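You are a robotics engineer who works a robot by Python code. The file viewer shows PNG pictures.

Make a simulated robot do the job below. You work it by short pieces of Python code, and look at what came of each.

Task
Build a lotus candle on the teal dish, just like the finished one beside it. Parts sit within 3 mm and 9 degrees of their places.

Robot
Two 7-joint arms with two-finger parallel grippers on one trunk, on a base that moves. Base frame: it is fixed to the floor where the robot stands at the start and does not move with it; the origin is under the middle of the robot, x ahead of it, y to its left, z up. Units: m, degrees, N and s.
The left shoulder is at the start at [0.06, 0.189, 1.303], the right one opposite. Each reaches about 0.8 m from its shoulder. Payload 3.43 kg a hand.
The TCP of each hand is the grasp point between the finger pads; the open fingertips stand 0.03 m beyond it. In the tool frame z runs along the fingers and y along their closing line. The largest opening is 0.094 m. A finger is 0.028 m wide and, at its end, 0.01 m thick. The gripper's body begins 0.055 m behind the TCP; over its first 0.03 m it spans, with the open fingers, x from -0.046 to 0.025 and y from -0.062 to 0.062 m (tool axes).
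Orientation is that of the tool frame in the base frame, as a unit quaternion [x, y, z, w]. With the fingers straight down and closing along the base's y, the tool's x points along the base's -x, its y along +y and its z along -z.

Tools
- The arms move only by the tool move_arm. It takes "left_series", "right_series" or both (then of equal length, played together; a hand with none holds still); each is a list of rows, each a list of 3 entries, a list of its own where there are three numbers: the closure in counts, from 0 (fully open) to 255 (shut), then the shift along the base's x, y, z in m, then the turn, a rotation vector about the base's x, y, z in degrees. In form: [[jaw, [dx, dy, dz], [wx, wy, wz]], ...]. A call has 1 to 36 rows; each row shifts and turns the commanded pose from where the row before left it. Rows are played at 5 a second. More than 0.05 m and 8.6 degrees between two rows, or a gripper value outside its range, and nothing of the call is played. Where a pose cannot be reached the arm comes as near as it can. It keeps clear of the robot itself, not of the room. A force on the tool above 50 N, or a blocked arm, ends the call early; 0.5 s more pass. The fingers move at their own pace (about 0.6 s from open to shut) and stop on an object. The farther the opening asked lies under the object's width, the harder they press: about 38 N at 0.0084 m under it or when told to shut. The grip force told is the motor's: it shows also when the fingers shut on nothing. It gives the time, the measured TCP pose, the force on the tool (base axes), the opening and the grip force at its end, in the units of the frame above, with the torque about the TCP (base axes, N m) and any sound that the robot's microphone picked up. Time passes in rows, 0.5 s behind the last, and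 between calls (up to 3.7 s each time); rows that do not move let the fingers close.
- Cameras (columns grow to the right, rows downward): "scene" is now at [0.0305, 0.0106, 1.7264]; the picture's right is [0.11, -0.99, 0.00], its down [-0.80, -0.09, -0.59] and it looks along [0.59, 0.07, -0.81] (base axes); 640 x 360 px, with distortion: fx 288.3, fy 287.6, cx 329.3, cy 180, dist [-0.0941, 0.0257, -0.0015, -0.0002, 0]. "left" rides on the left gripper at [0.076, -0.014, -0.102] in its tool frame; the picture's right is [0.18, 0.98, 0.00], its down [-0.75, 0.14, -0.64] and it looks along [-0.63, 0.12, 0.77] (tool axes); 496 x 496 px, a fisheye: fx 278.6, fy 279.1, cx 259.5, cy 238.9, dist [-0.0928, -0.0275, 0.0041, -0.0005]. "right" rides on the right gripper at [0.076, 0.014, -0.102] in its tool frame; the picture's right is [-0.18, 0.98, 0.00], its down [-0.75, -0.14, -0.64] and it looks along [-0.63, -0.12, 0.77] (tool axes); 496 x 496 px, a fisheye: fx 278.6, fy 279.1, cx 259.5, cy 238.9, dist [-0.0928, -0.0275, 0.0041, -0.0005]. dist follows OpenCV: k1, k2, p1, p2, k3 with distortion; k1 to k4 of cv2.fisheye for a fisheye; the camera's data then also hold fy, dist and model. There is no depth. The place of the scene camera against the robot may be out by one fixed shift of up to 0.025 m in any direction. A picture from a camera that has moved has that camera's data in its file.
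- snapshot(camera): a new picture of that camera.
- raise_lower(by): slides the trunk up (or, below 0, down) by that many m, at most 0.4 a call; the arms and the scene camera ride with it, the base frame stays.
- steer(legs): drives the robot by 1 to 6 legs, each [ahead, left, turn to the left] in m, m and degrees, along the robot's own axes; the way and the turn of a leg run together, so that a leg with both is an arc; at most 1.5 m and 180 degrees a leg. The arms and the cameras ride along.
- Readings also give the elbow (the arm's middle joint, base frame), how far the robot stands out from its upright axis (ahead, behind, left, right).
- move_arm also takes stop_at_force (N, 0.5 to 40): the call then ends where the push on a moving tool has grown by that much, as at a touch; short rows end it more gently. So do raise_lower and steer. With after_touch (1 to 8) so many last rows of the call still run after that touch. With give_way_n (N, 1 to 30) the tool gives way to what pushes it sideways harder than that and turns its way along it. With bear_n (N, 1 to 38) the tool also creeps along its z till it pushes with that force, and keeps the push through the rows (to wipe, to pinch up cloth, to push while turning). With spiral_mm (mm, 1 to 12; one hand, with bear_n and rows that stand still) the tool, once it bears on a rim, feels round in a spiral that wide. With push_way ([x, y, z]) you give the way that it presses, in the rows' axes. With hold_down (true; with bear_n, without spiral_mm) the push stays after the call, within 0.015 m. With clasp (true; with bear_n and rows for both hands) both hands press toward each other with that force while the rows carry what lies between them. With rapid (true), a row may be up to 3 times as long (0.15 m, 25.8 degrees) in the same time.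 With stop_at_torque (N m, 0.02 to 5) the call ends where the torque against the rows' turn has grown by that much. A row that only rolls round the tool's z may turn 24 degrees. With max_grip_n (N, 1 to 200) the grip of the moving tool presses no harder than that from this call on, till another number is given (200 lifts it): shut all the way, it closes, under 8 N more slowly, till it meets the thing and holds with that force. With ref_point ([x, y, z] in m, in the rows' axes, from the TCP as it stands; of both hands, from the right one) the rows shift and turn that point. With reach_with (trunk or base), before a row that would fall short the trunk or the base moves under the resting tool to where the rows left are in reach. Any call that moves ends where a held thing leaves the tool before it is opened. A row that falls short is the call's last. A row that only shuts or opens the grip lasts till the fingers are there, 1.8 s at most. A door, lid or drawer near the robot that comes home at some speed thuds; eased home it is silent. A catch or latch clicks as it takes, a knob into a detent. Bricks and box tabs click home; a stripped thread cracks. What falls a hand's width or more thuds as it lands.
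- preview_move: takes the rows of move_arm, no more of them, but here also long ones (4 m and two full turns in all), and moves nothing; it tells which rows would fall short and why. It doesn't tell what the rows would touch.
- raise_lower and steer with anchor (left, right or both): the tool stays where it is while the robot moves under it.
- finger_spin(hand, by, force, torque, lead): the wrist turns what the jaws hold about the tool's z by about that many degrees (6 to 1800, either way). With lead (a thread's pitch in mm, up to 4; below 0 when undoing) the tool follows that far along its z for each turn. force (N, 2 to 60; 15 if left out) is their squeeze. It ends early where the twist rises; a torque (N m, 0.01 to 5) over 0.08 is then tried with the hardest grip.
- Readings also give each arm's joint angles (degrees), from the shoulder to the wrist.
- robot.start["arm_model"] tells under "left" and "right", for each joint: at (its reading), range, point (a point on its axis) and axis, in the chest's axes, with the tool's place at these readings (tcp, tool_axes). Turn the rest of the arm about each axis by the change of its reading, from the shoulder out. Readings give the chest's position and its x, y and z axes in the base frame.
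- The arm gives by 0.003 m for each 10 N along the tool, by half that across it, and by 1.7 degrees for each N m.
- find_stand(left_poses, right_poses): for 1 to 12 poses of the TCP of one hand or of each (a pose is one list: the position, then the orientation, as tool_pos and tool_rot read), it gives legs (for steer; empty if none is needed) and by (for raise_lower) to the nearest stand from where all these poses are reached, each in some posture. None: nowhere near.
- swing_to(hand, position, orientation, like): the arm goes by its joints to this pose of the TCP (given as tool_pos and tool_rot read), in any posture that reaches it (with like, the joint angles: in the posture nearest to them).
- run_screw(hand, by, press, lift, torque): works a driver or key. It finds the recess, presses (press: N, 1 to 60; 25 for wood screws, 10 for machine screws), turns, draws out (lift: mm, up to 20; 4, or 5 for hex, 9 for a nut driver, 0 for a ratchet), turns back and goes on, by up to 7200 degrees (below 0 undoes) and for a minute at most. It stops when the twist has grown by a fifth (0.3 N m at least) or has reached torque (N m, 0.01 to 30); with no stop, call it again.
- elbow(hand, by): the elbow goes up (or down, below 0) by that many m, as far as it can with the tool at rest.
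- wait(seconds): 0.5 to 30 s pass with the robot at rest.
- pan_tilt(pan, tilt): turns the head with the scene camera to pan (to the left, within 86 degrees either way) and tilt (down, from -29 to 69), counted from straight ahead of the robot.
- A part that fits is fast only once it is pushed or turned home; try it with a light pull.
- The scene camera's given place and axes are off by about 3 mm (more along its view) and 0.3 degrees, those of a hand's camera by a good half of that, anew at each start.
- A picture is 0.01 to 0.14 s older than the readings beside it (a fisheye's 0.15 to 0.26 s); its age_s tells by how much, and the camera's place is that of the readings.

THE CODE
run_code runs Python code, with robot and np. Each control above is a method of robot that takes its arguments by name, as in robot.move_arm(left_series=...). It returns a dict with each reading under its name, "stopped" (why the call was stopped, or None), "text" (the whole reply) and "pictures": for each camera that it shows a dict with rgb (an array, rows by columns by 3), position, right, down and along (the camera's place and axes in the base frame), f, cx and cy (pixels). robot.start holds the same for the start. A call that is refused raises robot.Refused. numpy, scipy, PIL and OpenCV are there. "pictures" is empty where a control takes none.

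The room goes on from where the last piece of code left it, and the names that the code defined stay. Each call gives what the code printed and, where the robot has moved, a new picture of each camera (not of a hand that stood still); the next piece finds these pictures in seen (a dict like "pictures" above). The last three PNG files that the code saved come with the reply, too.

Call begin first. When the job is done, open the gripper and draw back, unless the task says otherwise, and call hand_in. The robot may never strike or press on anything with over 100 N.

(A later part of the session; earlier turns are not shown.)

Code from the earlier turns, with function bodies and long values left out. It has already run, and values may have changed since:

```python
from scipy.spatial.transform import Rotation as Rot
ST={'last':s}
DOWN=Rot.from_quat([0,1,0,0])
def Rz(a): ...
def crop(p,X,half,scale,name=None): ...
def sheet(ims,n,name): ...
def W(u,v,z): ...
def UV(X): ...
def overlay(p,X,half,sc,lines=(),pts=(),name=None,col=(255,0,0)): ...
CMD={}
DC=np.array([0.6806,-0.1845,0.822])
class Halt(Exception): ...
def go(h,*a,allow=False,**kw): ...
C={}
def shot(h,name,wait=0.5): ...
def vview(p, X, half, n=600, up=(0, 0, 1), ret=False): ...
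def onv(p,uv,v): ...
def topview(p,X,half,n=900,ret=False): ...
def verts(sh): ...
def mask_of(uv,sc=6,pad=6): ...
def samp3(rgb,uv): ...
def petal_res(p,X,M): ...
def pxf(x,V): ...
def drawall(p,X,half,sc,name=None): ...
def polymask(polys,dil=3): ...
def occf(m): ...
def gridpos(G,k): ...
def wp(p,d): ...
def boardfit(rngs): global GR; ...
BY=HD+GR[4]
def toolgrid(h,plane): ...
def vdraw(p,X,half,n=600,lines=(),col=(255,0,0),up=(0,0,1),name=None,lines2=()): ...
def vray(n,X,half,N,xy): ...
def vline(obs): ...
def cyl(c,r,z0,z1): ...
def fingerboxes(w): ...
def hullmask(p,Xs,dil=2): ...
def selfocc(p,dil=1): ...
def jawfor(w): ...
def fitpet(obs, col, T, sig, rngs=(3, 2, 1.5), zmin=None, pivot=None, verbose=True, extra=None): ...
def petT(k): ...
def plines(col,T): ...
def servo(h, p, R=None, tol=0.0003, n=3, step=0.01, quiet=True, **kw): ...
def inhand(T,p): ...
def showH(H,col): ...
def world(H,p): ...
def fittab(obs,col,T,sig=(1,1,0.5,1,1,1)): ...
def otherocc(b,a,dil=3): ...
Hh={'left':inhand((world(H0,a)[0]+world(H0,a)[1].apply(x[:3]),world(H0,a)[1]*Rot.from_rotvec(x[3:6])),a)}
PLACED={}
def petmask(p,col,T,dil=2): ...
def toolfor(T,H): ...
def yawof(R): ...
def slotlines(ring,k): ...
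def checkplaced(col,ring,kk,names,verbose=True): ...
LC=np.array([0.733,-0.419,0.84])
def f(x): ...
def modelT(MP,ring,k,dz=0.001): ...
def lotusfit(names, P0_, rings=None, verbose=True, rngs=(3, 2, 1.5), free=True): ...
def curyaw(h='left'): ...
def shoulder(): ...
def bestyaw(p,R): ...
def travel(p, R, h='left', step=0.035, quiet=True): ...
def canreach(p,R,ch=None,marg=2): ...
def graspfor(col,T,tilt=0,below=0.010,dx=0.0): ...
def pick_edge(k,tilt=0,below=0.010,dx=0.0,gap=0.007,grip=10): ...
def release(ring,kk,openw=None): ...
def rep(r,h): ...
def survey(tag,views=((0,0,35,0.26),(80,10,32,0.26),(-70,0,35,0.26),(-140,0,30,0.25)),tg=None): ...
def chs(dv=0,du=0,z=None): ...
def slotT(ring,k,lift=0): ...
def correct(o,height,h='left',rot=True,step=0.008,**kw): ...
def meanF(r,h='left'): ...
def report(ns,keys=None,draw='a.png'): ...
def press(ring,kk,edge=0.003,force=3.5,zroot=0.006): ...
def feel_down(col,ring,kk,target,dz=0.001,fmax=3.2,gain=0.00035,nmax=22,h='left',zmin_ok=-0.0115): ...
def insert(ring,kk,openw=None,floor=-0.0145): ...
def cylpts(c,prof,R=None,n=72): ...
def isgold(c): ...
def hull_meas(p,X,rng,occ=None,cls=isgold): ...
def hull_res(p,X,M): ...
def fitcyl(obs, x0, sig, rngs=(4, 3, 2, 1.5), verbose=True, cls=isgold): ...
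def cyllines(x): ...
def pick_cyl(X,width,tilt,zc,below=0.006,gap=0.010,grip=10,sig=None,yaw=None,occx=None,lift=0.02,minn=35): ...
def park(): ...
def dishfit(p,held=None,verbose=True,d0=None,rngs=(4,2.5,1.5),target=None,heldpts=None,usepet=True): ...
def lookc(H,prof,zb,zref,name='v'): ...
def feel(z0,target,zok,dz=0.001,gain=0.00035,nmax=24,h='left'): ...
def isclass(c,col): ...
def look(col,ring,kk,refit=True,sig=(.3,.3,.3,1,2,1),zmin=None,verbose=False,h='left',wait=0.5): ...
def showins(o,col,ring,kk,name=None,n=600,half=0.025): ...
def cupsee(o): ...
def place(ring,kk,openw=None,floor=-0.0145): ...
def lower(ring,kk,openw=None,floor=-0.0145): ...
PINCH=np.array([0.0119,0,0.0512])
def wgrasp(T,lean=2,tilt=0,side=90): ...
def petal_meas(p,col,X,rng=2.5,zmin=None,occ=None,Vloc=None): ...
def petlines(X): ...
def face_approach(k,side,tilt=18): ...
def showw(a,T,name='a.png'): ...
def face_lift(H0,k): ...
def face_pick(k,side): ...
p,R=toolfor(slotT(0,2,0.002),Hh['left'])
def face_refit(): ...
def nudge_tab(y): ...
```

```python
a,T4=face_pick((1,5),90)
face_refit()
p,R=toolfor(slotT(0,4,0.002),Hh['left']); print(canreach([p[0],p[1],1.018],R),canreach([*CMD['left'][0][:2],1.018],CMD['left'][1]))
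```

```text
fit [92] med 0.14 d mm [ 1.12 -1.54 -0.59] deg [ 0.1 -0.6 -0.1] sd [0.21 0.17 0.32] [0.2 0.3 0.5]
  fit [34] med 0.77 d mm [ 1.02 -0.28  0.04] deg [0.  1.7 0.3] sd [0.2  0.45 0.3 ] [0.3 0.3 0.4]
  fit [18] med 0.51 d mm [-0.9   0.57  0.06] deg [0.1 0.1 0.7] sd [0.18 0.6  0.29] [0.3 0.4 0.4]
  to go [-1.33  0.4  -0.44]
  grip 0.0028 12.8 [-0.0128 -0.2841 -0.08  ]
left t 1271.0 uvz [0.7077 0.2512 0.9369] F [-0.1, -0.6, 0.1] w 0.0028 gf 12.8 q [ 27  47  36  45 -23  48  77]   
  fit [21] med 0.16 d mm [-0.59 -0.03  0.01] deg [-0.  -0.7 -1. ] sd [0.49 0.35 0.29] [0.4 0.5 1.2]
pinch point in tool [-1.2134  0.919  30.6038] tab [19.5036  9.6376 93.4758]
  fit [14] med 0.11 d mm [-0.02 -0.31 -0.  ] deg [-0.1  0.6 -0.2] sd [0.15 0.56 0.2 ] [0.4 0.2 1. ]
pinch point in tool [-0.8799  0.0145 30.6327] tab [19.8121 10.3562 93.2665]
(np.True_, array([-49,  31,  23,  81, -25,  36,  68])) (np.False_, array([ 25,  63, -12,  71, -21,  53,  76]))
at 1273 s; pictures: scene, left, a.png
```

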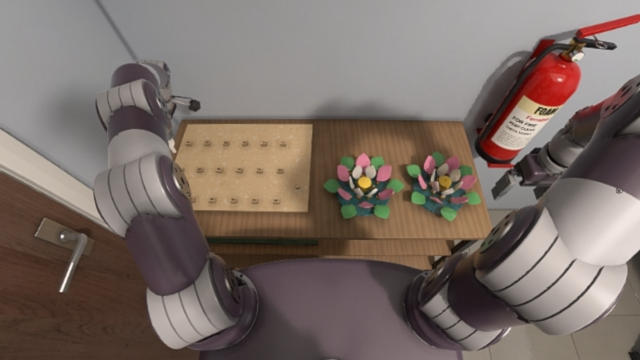

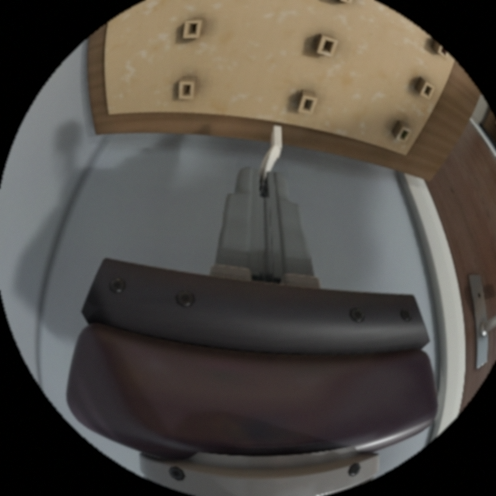

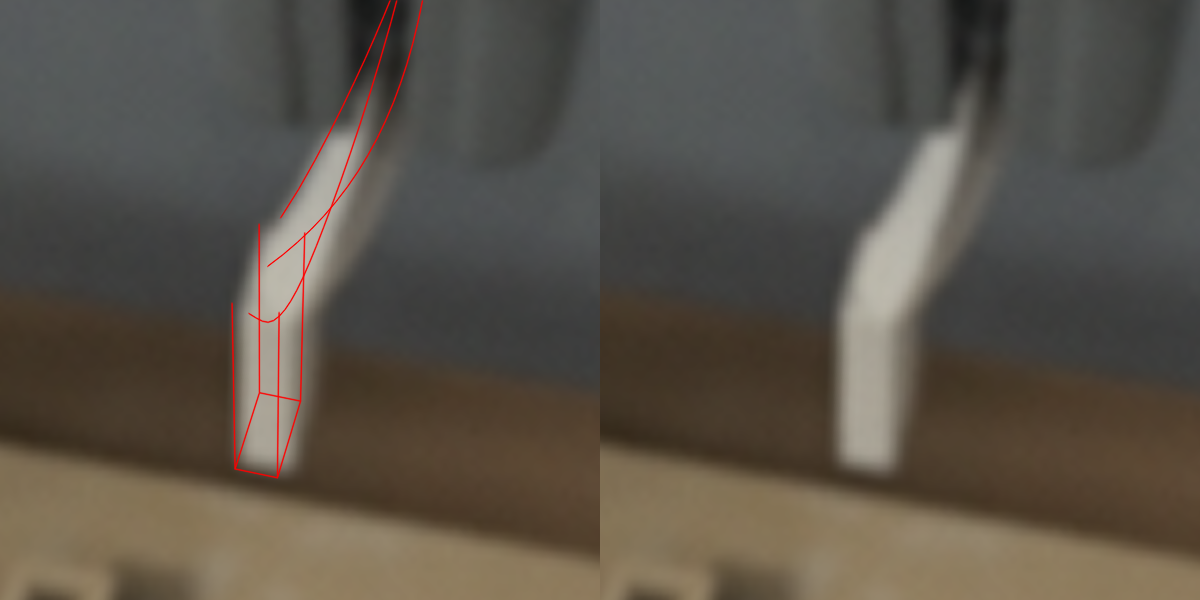

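```python
import inspect
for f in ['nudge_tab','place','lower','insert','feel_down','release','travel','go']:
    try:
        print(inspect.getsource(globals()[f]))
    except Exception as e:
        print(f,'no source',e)
print(ST)
print(UV(CMD['left'][0]) if isinstance(CMD['left'],(tuple,list)) else CMD['left'])
print(PLACED)
```

```text
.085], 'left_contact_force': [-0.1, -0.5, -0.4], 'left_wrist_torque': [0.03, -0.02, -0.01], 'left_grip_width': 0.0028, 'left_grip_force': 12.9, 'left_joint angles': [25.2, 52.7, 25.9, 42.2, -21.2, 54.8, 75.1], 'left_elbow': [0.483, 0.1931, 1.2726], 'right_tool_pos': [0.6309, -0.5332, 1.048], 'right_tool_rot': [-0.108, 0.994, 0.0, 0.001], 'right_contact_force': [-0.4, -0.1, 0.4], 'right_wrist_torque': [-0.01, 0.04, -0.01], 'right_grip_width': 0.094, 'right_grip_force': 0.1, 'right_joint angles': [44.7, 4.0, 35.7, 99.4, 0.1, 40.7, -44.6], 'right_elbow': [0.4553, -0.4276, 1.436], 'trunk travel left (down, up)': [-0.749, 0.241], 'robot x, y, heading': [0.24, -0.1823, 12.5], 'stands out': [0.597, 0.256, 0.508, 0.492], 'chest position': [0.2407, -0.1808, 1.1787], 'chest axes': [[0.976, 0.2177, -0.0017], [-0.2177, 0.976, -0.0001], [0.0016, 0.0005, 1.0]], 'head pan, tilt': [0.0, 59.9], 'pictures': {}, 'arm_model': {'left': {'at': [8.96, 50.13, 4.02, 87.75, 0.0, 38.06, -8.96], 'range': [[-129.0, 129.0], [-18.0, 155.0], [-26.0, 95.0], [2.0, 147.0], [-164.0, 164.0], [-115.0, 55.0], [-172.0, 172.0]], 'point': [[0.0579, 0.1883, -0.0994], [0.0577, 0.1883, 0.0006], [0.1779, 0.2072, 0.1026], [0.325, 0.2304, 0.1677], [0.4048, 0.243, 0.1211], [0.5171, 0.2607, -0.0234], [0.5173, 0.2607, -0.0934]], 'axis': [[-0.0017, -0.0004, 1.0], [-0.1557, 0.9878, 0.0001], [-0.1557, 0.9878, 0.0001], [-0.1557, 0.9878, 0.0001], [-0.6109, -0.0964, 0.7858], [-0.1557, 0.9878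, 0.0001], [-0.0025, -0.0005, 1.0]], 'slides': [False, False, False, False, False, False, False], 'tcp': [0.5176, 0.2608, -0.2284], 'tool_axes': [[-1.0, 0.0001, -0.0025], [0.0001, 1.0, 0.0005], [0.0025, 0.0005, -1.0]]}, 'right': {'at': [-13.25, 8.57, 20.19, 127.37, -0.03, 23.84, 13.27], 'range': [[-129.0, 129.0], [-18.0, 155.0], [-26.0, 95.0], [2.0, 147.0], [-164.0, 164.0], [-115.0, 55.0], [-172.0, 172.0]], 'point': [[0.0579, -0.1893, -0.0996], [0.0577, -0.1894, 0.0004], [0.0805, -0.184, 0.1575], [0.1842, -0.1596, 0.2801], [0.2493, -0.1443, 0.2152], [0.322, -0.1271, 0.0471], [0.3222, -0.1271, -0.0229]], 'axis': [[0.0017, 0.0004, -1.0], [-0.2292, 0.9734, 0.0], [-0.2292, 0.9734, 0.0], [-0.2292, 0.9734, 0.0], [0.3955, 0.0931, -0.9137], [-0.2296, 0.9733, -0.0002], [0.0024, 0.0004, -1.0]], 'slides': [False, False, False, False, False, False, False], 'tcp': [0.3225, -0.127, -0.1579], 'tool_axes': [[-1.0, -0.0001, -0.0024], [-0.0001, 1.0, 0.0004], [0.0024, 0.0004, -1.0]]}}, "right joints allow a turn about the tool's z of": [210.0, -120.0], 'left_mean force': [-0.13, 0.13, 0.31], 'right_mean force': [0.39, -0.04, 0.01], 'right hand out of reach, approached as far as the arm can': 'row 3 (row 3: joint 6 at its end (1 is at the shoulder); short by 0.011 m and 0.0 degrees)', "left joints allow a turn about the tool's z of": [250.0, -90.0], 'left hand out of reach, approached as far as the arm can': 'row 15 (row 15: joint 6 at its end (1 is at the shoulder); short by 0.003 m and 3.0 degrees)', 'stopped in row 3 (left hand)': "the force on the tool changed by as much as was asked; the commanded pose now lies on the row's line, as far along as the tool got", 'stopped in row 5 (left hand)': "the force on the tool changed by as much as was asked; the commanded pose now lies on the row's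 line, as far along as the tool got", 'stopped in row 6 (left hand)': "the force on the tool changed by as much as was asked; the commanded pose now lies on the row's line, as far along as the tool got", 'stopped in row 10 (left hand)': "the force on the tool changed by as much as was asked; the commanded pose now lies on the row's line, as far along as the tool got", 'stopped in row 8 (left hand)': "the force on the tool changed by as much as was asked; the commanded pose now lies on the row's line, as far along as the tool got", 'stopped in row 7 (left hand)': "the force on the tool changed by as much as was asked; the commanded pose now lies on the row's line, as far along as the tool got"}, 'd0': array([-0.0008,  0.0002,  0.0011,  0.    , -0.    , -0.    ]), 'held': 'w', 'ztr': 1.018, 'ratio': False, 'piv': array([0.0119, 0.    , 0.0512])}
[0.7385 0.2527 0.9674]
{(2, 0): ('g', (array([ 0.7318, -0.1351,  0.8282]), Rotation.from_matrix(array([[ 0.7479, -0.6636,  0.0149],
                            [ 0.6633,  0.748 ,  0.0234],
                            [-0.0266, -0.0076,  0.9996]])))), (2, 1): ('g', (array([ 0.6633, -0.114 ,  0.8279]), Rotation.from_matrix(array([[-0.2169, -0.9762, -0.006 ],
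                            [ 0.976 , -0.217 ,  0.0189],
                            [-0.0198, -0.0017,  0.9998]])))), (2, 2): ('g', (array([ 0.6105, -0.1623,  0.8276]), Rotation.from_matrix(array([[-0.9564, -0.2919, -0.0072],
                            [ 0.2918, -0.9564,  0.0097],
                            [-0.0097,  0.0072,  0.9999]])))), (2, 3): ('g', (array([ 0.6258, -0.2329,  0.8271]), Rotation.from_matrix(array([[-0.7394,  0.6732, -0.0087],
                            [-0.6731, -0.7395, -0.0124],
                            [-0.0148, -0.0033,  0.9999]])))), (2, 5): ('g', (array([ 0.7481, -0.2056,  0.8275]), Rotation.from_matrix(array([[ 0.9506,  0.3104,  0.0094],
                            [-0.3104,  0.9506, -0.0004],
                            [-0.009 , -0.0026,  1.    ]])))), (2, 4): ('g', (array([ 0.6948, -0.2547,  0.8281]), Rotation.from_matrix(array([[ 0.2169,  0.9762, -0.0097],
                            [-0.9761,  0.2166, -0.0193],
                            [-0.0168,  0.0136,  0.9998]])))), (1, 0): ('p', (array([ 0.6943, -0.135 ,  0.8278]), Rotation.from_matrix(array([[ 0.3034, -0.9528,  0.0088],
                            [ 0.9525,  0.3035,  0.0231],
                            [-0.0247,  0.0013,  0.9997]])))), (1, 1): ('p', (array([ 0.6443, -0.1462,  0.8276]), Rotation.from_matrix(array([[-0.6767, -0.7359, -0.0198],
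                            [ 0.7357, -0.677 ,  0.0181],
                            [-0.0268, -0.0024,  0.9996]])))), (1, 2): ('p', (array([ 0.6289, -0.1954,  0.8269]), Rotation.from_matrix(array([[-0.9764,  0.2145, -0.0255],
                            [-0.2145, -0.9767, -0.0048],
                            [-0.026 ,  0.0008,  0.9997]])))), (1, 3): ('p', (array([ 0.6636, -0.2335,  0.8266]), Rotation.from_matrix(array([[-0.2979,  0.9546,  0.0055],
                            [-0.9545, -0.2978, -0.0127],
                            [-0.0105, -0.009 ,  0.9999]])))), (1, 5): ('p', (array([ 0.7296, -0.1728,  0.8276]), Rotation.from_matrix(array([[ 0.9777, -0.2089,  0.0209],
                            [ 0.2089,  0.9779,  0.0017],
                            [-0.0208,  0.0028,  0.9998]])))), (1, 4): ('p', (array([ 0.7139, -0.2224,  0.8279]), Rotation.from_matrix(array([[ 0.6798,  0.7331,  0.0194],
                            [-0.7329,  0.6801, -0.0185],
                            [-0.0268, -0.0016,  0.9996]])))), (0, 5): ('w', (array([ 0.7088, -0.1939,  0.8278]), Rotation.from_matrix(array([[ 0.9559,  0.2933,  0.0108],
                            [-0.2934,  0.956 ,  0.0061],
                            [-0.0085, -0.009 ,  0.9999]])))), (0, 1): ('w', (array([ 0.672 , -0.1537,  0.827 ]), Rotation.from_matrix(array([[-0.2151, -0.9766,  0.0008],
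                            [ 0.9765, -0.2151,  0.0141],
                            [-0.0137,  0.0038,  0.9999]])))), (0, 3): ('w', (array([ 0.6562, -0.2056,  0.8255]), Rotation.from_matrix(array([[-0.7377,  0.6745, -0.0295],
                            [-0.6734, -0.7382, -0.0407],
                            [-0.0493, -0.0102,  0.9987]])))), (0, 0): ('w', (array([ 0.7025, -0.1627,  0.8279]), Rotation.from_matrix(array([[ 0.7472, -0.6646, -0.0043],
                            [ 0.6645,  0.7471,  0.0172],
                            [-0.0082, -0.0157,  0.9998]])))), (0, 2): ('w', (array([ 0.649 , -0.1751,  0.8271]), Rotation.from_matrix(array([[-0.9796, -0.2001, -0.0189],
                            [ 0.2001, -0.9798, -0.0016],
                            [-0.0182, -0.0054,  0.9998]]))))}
at 1273 s; pictures: none, as the robot has not moved
```

```python
nudge_tab(0.0094)
r=go('left',W(0.62,0.15,1.0))
print(UV(CMD['left'][0]))
print({k:ST[k] for k in ST if k not in ('last',) and len(str(ST[k]))<200})
```

```text
left t 1275.3 uvz [0.6189 0.1483 0.9994] F [0.2, 0.6, -0.6] w 0.0028 gf 12.9 q [ 19  14  44  82 -29  39  92]   
[0.62 0.15 1.  ]
{'d0': array([-0.0008,  0.0002,  0.0011,  0.    , -0.    , -0.    ]), 'held': 'w', 'ztr': 1.018, 'ratio': False, 'piv': array([0.0119, 0.    , 0.0512])}
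at 1275 s; pictures: scene, left
```

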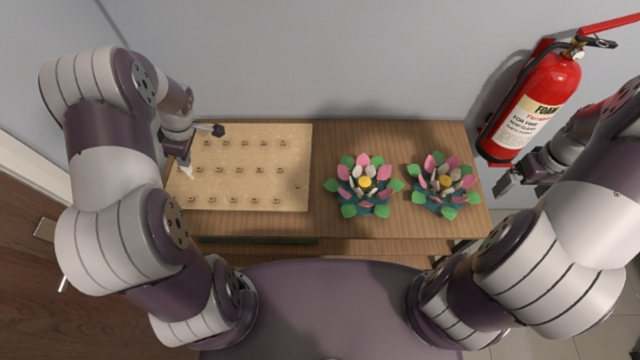

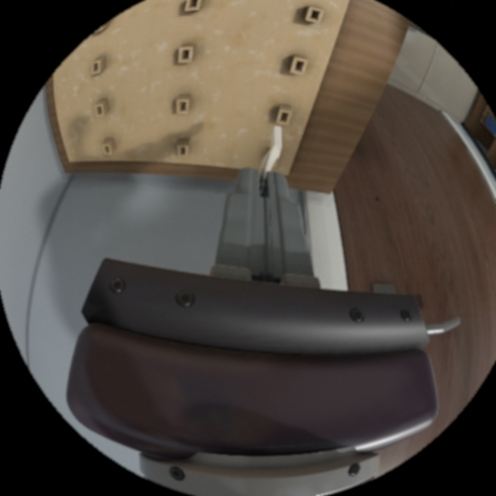

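```python
try:
    sheet(place(0,4,openw=0.013),3,'a.png')
except Halt as e:
    print('HALT',e)
```

```text
tab [ 2.85  0.06 33.61] tilt [ 1.1 -1.2 -0.4] | dish (64, 4, 600) 0.11 [-0.9 -0.2  0.9] | pet ([9], 0.12, array([ 0.8, -0.3, -0.3]))
  tab [ 2.43 -0.97 33.64] tilt [ 0.3 -0.9 -0.2] | dish (63, 4, 599) 0.10 [-0.9 -0.2  0.9] | pet 
  tab [-0.57  0.78  8.98] tilt [ 0.4 -1.  -0.2] | dish (54, 3, 519) 0.11 [-1.4  0.6  0.1] | pet 
  tab [ 0.23 -0.47  3.53] tilt [ 0.4 -1.  -0.2] | dish (51, 1, 503) 0.12 [-1.4  0.7 -0.2] | pet 
left t 1287.3 uvz [ 0.6113 -0.3706  0.9174] F [0.0, -0.2, 0.2] w 0.0028 gf 12.6 q [-49  34  41  67 -31  29  75] STOP stopped in row 7 (left hand): the force on the tool changed by as much  
  tab [ 0.89  0.14 -1.21] tilt [ 0.3 -0.8 -0.2] | dish (48, 0, 483) 0.12 [-0.8 -0.2  0.2] | pet 
    -2.3:(0.0 0.1 0.2) -2.5:(0.2 0.4 0.1) -4.2:(0.2 -1.3 0.1) -5.1:(0.2 -0.2 0.0) -6.1:(0.2 -0.1 0.1) -7.2:(-0.1 -0.0 -0.1) -8.0:(-0.1 0.3 0.0) -9.0:(-0.1 0.6 -0.2) -9.0:(-0.1 -0.0 0.1) -11.3:(-0.0 -0.1 -0.1) -12.4:(-0.3 -0.2 0.2) -12.3:(0.6 -0.9 2.3)
  tab [ -0.54  -0.11 -12.38] tilt [ 0.4 -0.4 -0.1] | dish (48, 1, 474) 0.14 [-1.3  0.3 -0.1] | pet ([2], 0.03, array([0. , 0.6, 0. ]))
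  placed w 0 4 offset mm [-0.67 -0.06  1.18] tilt [0.3 3.4 2.6] [39, 47] 0.4
at 1305 s; pictures: scene, left, a.png
```

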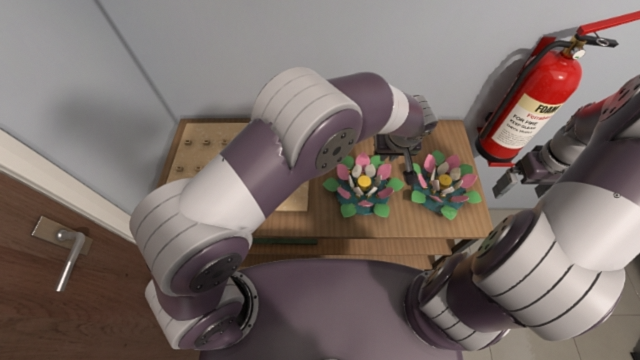

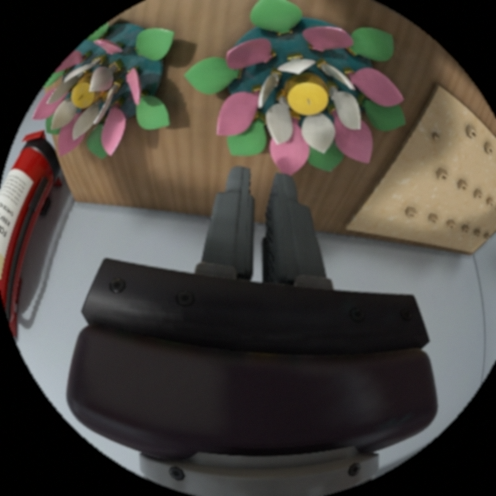

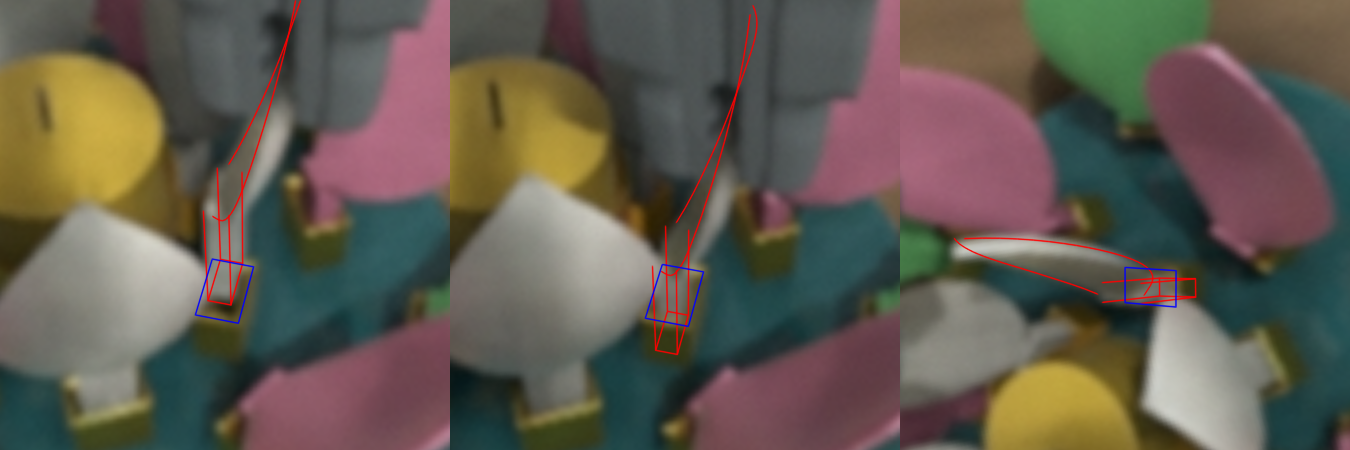

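```python
print(UV(CMD['left'][0]))
try:
    travel(W(0.62,0.1,0.99),Rz(BY)*DOWN)
    go('left',W(0.62,0.1,0.99),jaw=0)
except Halt as e:
    print('HALT',e)
print(UV(CMD['left'][0]))
```

```text
[ 0.6109 -0.3706  1.018 ]
left t 1309.5 uvz [0.6167 0.0984 0.9904] F [-0.7, 0.2, -0.1] w 0.0939 gf 0.1 q [ 21  18  35  89   0  37 -22]   
[0.62 0.1  0.99]
at 1309 s; pictures: scene, left
```

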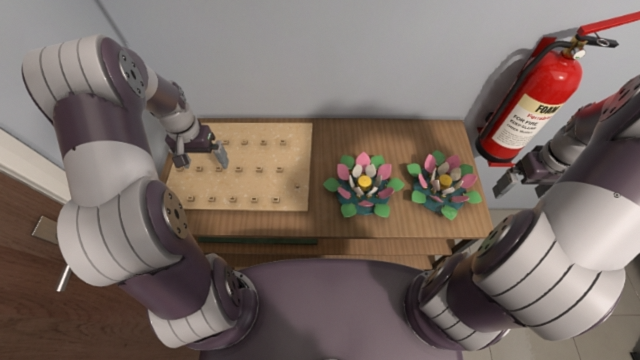

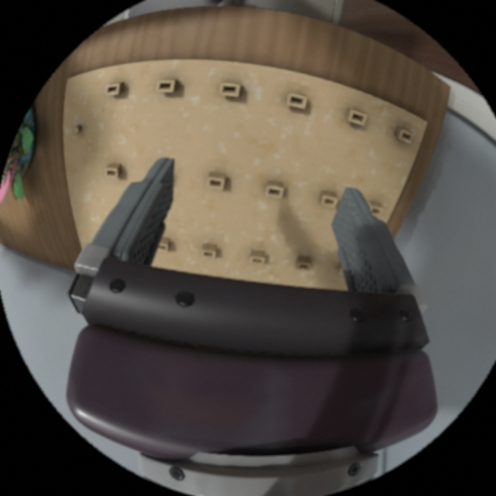

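```python
try:
    ns=survey('S',views=((0,0,22,0.28),(80,10,22,0.28),(-70,0,25,0.285),(-140,0,22,0.27)))
    print(ns)
    Q=report(ns)
except Halt as e:
    print('HALT',e)
```

```text
['S0', 'S1', 'S2', 'S3']
[((75, 0, 759), np.float64(0.07), array([ 0.3,  0.3, -0. ])), ((70, 0, 706), np.float64(0.08), array([-1. , -0.7, -0.5])), ((72, 0, 724), np.float64(0.08), array([ 0.7, -1. ,  0.8])), ((67, 0, 679), np.float64(0.08), array([ 1.3, -1.6,  0.9]))]
(0, 0) w offset mm [0.4 0.1 1.6] tilt [-0.1  1.1 -0.5] [94, 82, 66, 11] 0.2
(0, 1) w offset mm [0.2 0.1 1.7] tilt [-0.3  1.1 -0.5] [77, 88, 17, 59] 0.14
(0, 2) w offset mm [ 0.1 -0.1  1.8] tilt [-0.2  1.   0.4] [12, 42, 14, 53] 0.16
(0, 3) w offset mm [ 0.1 -0.3  0.8] tilt [-0.3  2.2  3.1] [37, 30, 40, 54] 0.29
(0, 4) w offset mm [0.5 0.5 2. ] tilt [ 0.3  1.  -1. ] [40, 37, 29, 28] 0.19
(0, 5) w offset mm [ 0.  -0.1  1.8] tilt [-0.4  1.7  0.4] [82, 68, 93, 51] 0.17
(1, 0) p offset mm [0.5 0.3 2. ] tilt [-0.   1.2 -0.4] [58, 44, 81, 88] 0.13
(1, 1) p offset mm [ 0.3 -0.1  2.1] tilt [ 0.   1.4 -0. ] [86, 74, 87, 80] 0.15
(1, 2) p offset mm [0.1 0.  1.3] tilt [ 0.1  1.3 -0.4] [88, 64, 79, 58] 0.21
(1, 3) p offset mm [-0.   0.2  0.9] tilt [-0.4  0.8 -0.2] [87, 81, 66, 62] 0.2
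(1, 4) p offset mm [ 0.3 -0.   2.2] tilt [0.3 1.5 0.2] [69, 83, 56, 62] 0.14
(1, 5) p offset mm [0.5 0.7 1.7] tilt [ 0.8  1.1 -0.8] [56, 63, 54, 85] 0.14
(2, 0) g offset mm [0.6 0.4 2.7] tilt [-1.1  1.8 -0.7] [48, 41, 56, 87] 0.17
(2, 1) g offset mm [0.6 0.1 2.1] tilt [-0.1  0.9  0.1] [50, 35, 94, 78] 0.16
(2, 2) g offset mm [ 0.6 -0.5  1.7] tilt [0.5 0.3 0.5] [94, 24, 86, 21] 0.18
(2, 3) g offset mm [ 0.4 -0.3  1.5] tilt [-0.4  1.  -0.2] [89, 93, 25, 8] 0.12
(2, 4) g offset mm [0.5 0.2 2.5] tilt [ 0.8  0.9 -0.2] [54, 97, 40, 38] 0.14
(2, 5) g offset mm [0.8 0.4 1.8] tilt [-0.1  0.4 -0.6] [46, 75, 42, 78] 0.13
at 1333 s; pictures: scene, a.png
```

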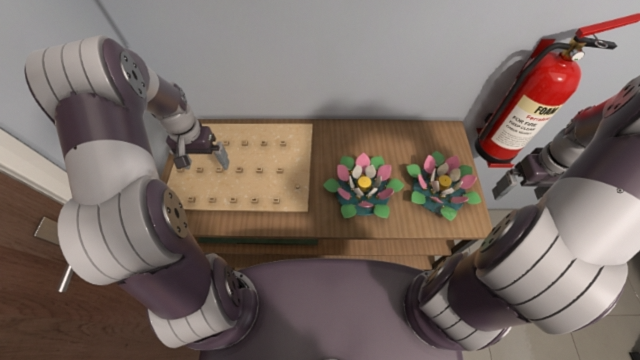

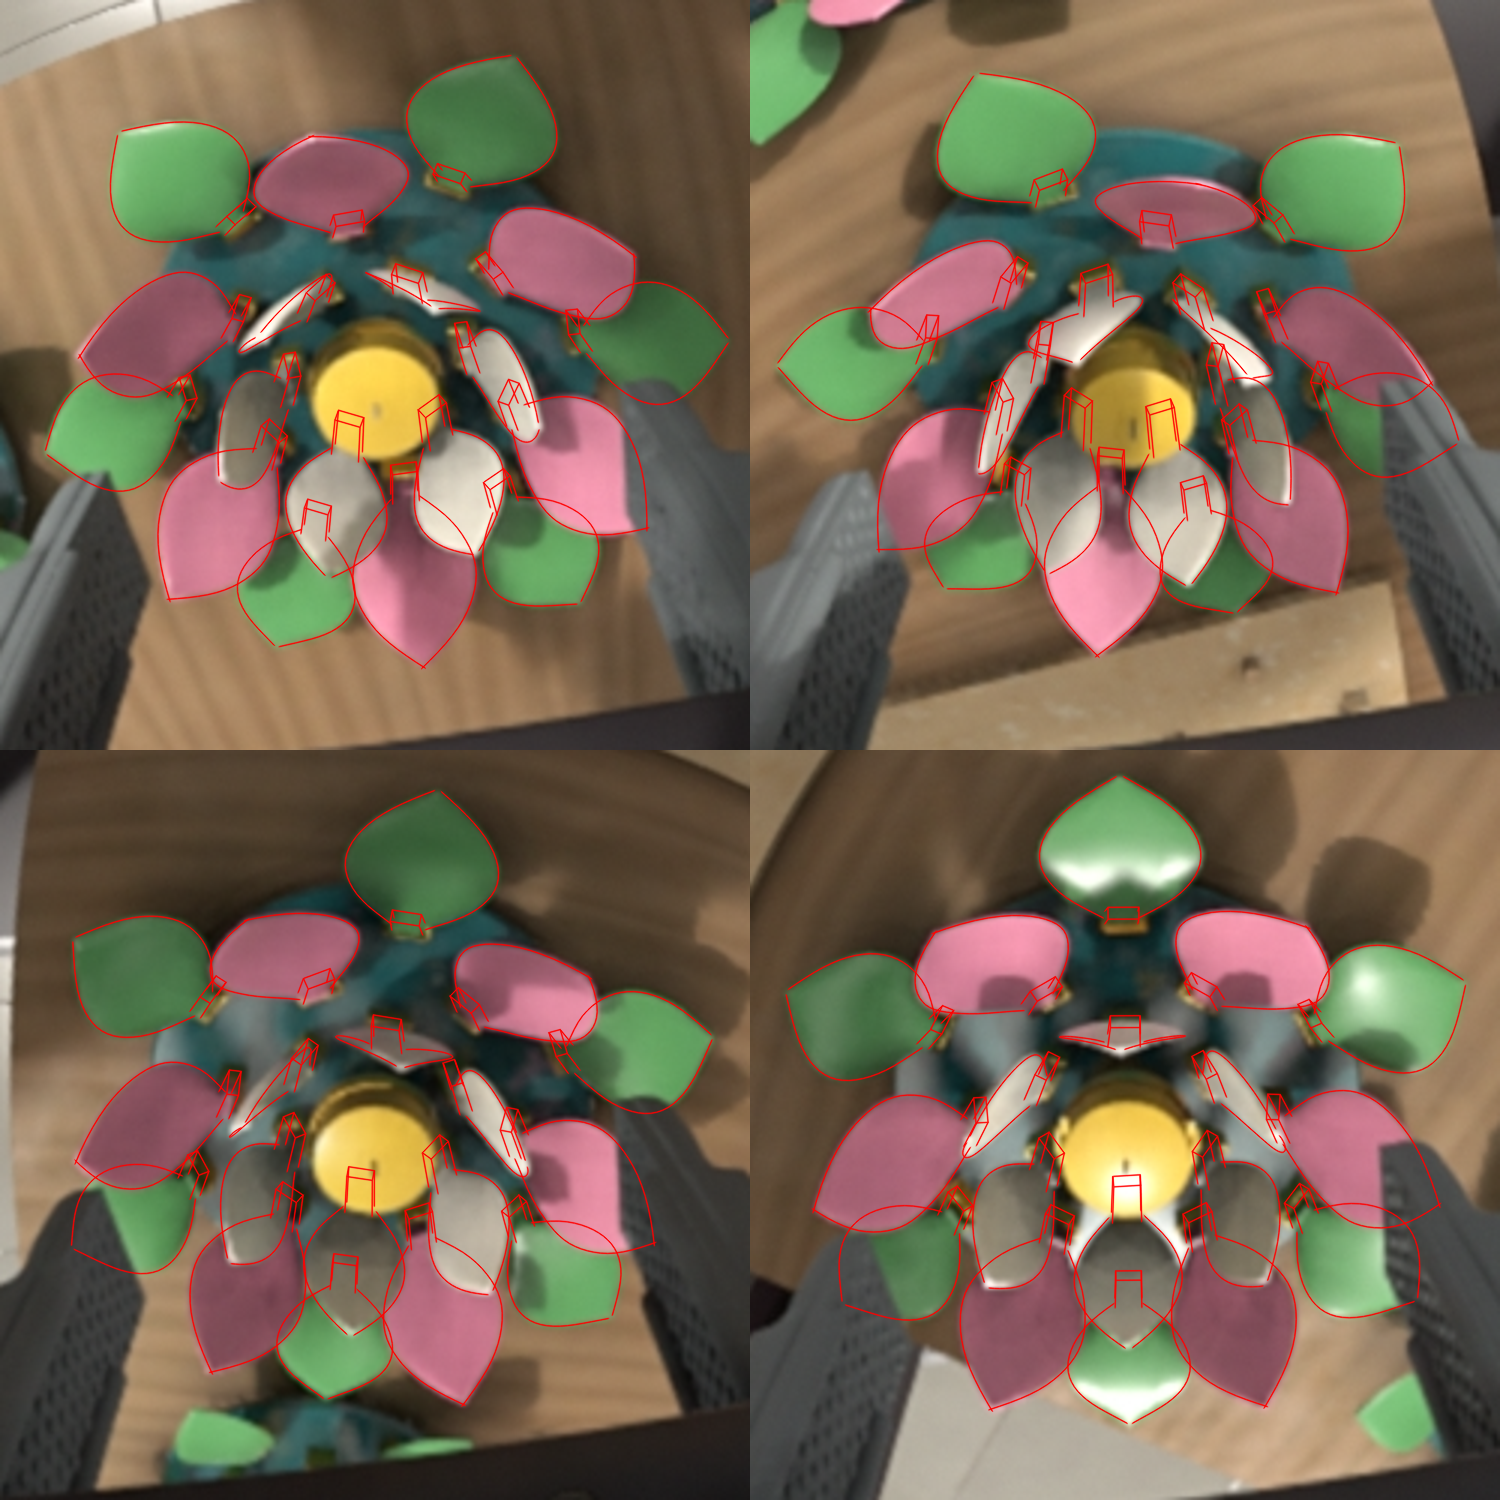

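```python
print(list(C.keys())[-60:])
print(UV(CMD['right'][0]), CMD['right'][1].as_quat())
import inspect
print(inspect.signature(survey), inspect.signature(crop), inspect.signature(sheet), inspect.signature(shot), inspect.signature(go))
print(UV(LC) if len(LC)==3 else LC, UV(DC) if len(DC)==3 else DC)
```

```text
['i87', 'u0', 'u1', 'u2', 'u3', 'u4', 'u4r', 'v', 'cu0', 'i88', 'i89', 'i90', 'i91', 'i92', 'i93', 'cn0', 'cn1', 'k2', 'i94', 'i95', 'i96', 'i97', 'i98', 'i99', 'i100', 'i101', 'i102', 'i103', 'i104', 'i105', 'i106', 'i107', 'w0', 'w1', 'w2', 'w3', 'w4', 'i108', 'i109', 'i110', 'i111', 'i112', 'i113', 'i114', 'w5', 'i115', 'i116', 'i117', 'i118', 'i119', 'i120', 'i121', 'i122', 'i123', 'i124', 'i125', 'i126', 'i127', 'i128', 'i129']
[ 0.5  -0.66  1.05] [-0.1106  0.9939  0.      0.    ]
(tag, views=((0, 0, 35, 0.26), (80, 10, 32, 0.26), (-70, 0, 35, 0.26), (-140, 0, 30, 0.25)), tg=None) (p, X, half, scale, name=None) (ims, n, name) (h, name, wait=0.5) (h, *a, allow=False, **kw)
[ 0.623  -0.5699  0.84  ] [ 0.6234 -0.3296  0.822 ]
at 1333 s; pictures: none, as the robot has not moved
```

```python
ks=[k for k in C.keys() if not (k.startswith('i') and k[1:].isdigit())]
out=[]
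for k in ks:
    p=C[k]
    try:
        pos=np.array(p['position']); al=np.array(p['along'])
        X=W(0.623,-0.57,0.85)
        d=X-pos; n=np.linalg.norm(d); ang=np.degrees(np.arccos(d@al/n))
        if n<0.36 and ang<25: out.append((k,round(n,3),round(ang),np.round(UV(pos),2)))
    except Exception as e: pass
for o in out: print(o)
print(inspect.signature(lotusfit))
```

```text
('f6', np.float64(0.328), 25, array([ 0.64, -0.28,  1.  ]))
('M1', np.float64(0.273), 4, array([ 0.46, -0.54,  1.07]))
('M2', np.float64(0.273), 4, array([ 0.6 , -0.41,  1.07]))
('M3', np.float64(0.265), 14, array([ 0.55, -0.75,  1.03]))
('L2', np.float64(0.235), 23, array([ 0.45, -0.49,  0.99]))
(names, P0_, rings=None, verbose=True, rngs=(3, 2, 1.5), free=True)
at 1333 s; pictures: none, as the robot has not moved
```

```python
XL=W(0.623,-0.57,0.85); XD=W(0.6234,-0.3296,0.85)
ims=[crop(C['M1'],XL,125,3),crop(C['M2'],XL,125,3),crop(C['S0'],XD,125,3),crop(C['S1'],XD,125,3)]
sheet(ims,2,'a.png')
```

```text
Traceback (most recent call last):
  File "code102", line 3, in <module>
    sheet(ims,2,'a.png')
    ~~~~~^^^^^^^^^^^^^^^
  File "code9", line 10, in sheet
    w,h=ims[0].size; m=(len(ims)+n-1)//n
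        ^^^^^^^^^^^
AttributeError: 'tuple' object has no attribute 'size'
at 1333 s; pictures: none, as the robot has not moved
```

```python
from PIL import Image
def gi(t):
    for x in t:
        if isinstance(x,Image.Image): return x
sheet([gi(t) for t in ims],2,'a.png')
```

```text
at 1333 s; pictures: a.png
```

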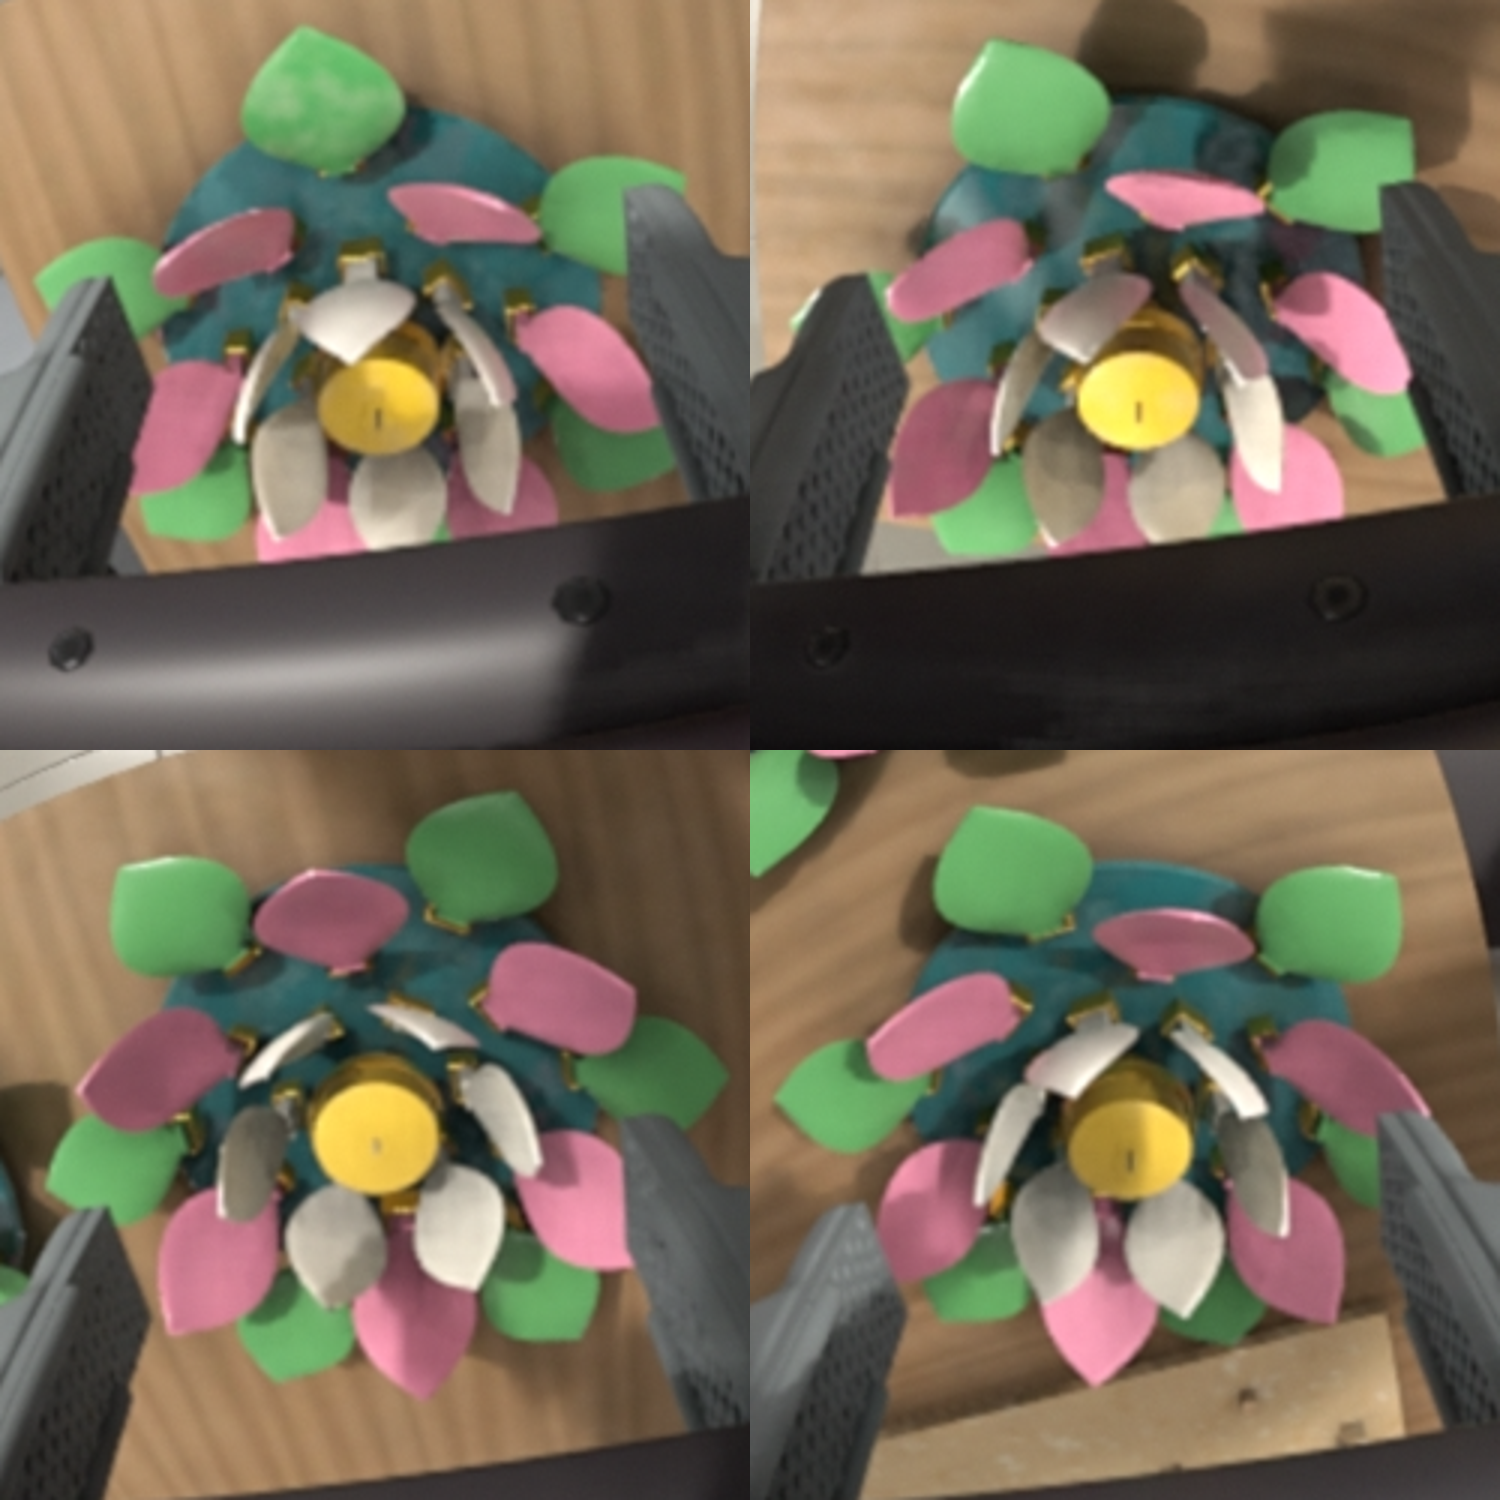

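```python
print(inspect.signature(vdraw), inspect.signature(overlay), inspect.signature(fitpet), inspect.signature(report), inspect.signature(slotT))
print(type(Q), list(Q.keys())[:3] if isinstance(Q,dict) else len(Q))
print(Q[(0,3)] if isinstance(Q,dict) else Q[3])
print(slotT(0,3))
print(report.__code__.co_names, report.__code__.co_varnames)
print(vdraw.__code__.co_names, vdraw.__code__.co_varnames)
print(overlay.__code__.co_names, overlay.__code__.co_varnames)
```

```text
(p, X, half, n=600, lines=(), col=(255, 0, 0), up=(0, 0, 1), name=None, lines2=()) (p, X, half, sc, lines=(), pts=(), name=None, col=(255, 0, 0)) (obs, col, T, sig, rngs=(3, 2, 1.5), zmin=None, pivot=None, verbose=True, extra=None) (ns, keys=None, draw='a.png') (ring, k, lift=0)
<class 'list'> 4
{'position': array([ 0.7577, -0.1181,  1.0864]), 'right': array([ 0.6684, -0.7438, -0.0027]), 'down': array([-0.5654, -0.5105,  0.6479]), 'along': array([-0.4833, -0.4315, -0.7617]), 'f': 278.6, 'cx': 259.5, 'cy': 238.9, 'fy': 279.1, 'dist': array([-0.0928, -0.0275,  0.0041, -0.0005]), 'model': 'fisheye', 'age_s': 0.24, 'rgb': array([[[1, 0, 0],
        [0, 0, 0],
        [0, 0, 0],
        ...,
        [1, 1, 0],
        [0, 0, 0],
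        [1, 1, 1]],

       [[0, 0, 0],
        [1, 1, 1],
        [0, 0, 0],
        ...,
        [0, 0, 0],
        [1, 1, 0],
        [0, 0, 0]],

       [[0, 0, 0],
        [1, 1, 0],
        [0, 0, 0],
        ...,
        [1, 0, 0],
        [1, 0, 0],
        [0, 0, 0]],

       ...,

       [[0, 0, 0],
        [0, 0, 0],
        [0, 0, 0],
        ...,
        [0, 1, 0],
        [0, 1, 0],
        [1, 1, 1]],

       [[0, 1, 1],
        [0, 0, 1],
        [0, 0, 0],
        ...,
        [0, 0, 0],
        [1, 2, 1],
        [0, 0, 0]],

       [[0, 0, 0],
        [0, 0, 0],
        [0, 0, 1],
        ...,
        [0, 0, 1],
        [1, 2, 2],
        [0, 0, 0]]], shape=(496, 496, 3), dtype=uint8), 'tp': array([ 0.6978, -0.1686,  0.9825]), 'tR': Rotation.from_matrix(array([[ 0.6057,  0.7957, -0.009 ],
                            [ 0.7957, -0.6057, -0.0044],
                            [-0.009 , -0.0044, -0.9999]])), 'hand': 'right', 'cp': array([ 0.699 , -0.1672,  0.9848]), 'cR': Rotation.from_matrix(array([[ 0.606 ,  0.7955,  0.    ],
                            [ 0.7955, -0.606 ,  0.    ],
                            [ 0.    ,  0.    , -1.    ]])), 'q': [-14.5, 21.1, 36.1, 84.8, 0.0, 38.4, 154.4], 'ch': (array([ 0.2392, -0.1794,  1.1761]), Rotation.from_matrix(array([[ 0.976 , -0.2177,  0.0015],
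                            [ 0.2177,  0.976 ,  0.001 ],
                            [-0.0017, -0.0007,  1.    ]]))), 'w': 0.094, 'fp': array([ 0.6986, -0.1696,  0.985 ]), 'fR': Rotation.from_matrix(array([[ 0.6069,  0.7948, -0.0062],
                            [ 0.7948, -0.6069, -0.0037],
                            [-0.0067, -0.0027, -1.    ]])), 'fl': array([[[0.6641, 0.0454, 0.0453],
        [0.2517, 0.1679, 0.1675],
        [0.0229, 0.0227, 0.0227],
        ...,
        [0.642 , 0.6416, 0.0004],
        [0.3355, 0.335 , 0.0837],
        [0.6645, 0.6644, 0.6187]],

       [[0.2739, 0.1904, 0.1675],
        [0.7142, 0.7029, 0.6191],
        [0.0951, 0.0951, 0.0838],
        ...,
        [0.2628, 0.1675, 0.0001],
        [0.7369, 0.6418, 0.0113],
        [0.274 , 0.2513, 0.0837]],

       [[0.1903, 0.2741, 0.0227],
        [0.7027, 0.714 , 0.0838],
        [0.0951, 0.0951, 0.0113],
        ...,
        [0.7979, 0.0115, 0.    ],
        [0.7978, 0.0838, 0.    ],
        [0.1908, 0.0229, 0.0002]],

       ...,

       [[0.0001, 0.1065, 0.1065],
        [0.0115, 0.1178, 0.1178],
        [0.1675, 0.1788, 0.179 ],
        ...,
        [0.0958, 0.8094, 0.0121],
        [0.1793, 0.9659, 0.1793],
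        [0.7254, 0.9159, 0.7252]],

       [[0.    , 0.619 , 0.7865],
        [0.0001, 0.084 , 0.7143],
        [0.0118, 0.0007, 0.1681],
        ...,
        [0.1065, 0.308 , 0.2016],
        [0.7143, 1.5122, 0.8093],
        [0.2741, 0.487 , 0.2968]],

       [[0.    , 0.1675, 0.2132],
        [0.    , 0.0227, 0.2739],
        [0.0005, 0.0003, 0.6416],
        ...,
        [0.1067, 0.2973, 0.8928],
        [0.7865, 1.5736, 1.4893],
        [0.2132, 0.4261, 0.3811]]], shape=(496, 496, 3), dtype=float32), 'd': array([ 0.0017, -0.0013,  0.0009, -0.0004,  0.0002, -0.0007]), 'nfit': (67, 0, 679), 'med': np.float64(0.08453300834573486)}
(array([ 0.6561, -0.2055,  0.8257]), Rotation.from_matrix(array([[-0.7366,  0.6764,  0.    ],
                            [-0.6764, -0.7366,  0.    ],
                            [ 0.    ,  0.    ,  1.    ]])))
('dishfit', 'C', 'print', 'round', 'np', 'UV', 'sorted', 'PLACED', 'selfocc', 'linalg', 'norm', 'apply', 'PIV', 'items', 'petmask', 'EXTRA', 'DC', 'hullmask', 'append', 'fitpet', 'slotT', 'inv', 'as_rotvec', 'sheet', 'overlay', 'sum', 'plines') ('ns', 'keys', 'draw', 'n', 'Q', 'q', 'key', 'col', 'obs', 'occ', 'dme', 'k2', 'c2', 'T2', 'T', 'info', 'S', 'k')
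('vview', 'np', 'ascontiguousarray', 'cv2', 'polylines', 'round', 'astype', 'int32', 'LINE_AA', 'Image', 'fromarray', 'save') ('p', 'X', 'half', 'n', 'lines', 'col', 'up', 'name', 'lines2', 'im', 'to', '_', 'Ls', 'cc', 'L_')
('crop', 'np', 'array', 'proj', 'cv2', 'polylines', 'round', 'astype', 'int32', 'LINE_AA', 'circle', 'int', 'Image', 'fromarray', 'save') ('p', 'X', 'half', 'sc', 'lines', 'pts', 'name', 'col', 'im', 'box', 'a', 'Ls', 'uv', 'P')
at 1333 s; pictures: none, as the robot has not moved
```

```python
from scipy.spatial.transform import Rotation as Rot
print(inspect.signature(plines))
S=slotT(0,3)
Tm=(S[0]+S[1].apply([0.0002,0,0.0016]), S[1]*Rot.from_rotvec(np.radians([-0.1,1.2,0])))
L1=plines('w',Tm)
L2=plines('w',PLACED[(0,3)][1])
X=Tm[0]+np.array([0,0,0.035])+S[1].apply([0.008,0,0])
ims=[]
for q in Q:
    r=vdraw(q,X,0.045,n=450,lines=L1)
    ims.append(gi(r) if isinstance(r,tuple) else r)
for q in Q:
    r=vdraw(q,X,0.045,n=450)
    ims.append(gi(r) if isinstance(r,tuple) else r)
sheet(ims,4,'a.png')
```

```text
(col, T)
at 1333 s; pictures: a.png
```

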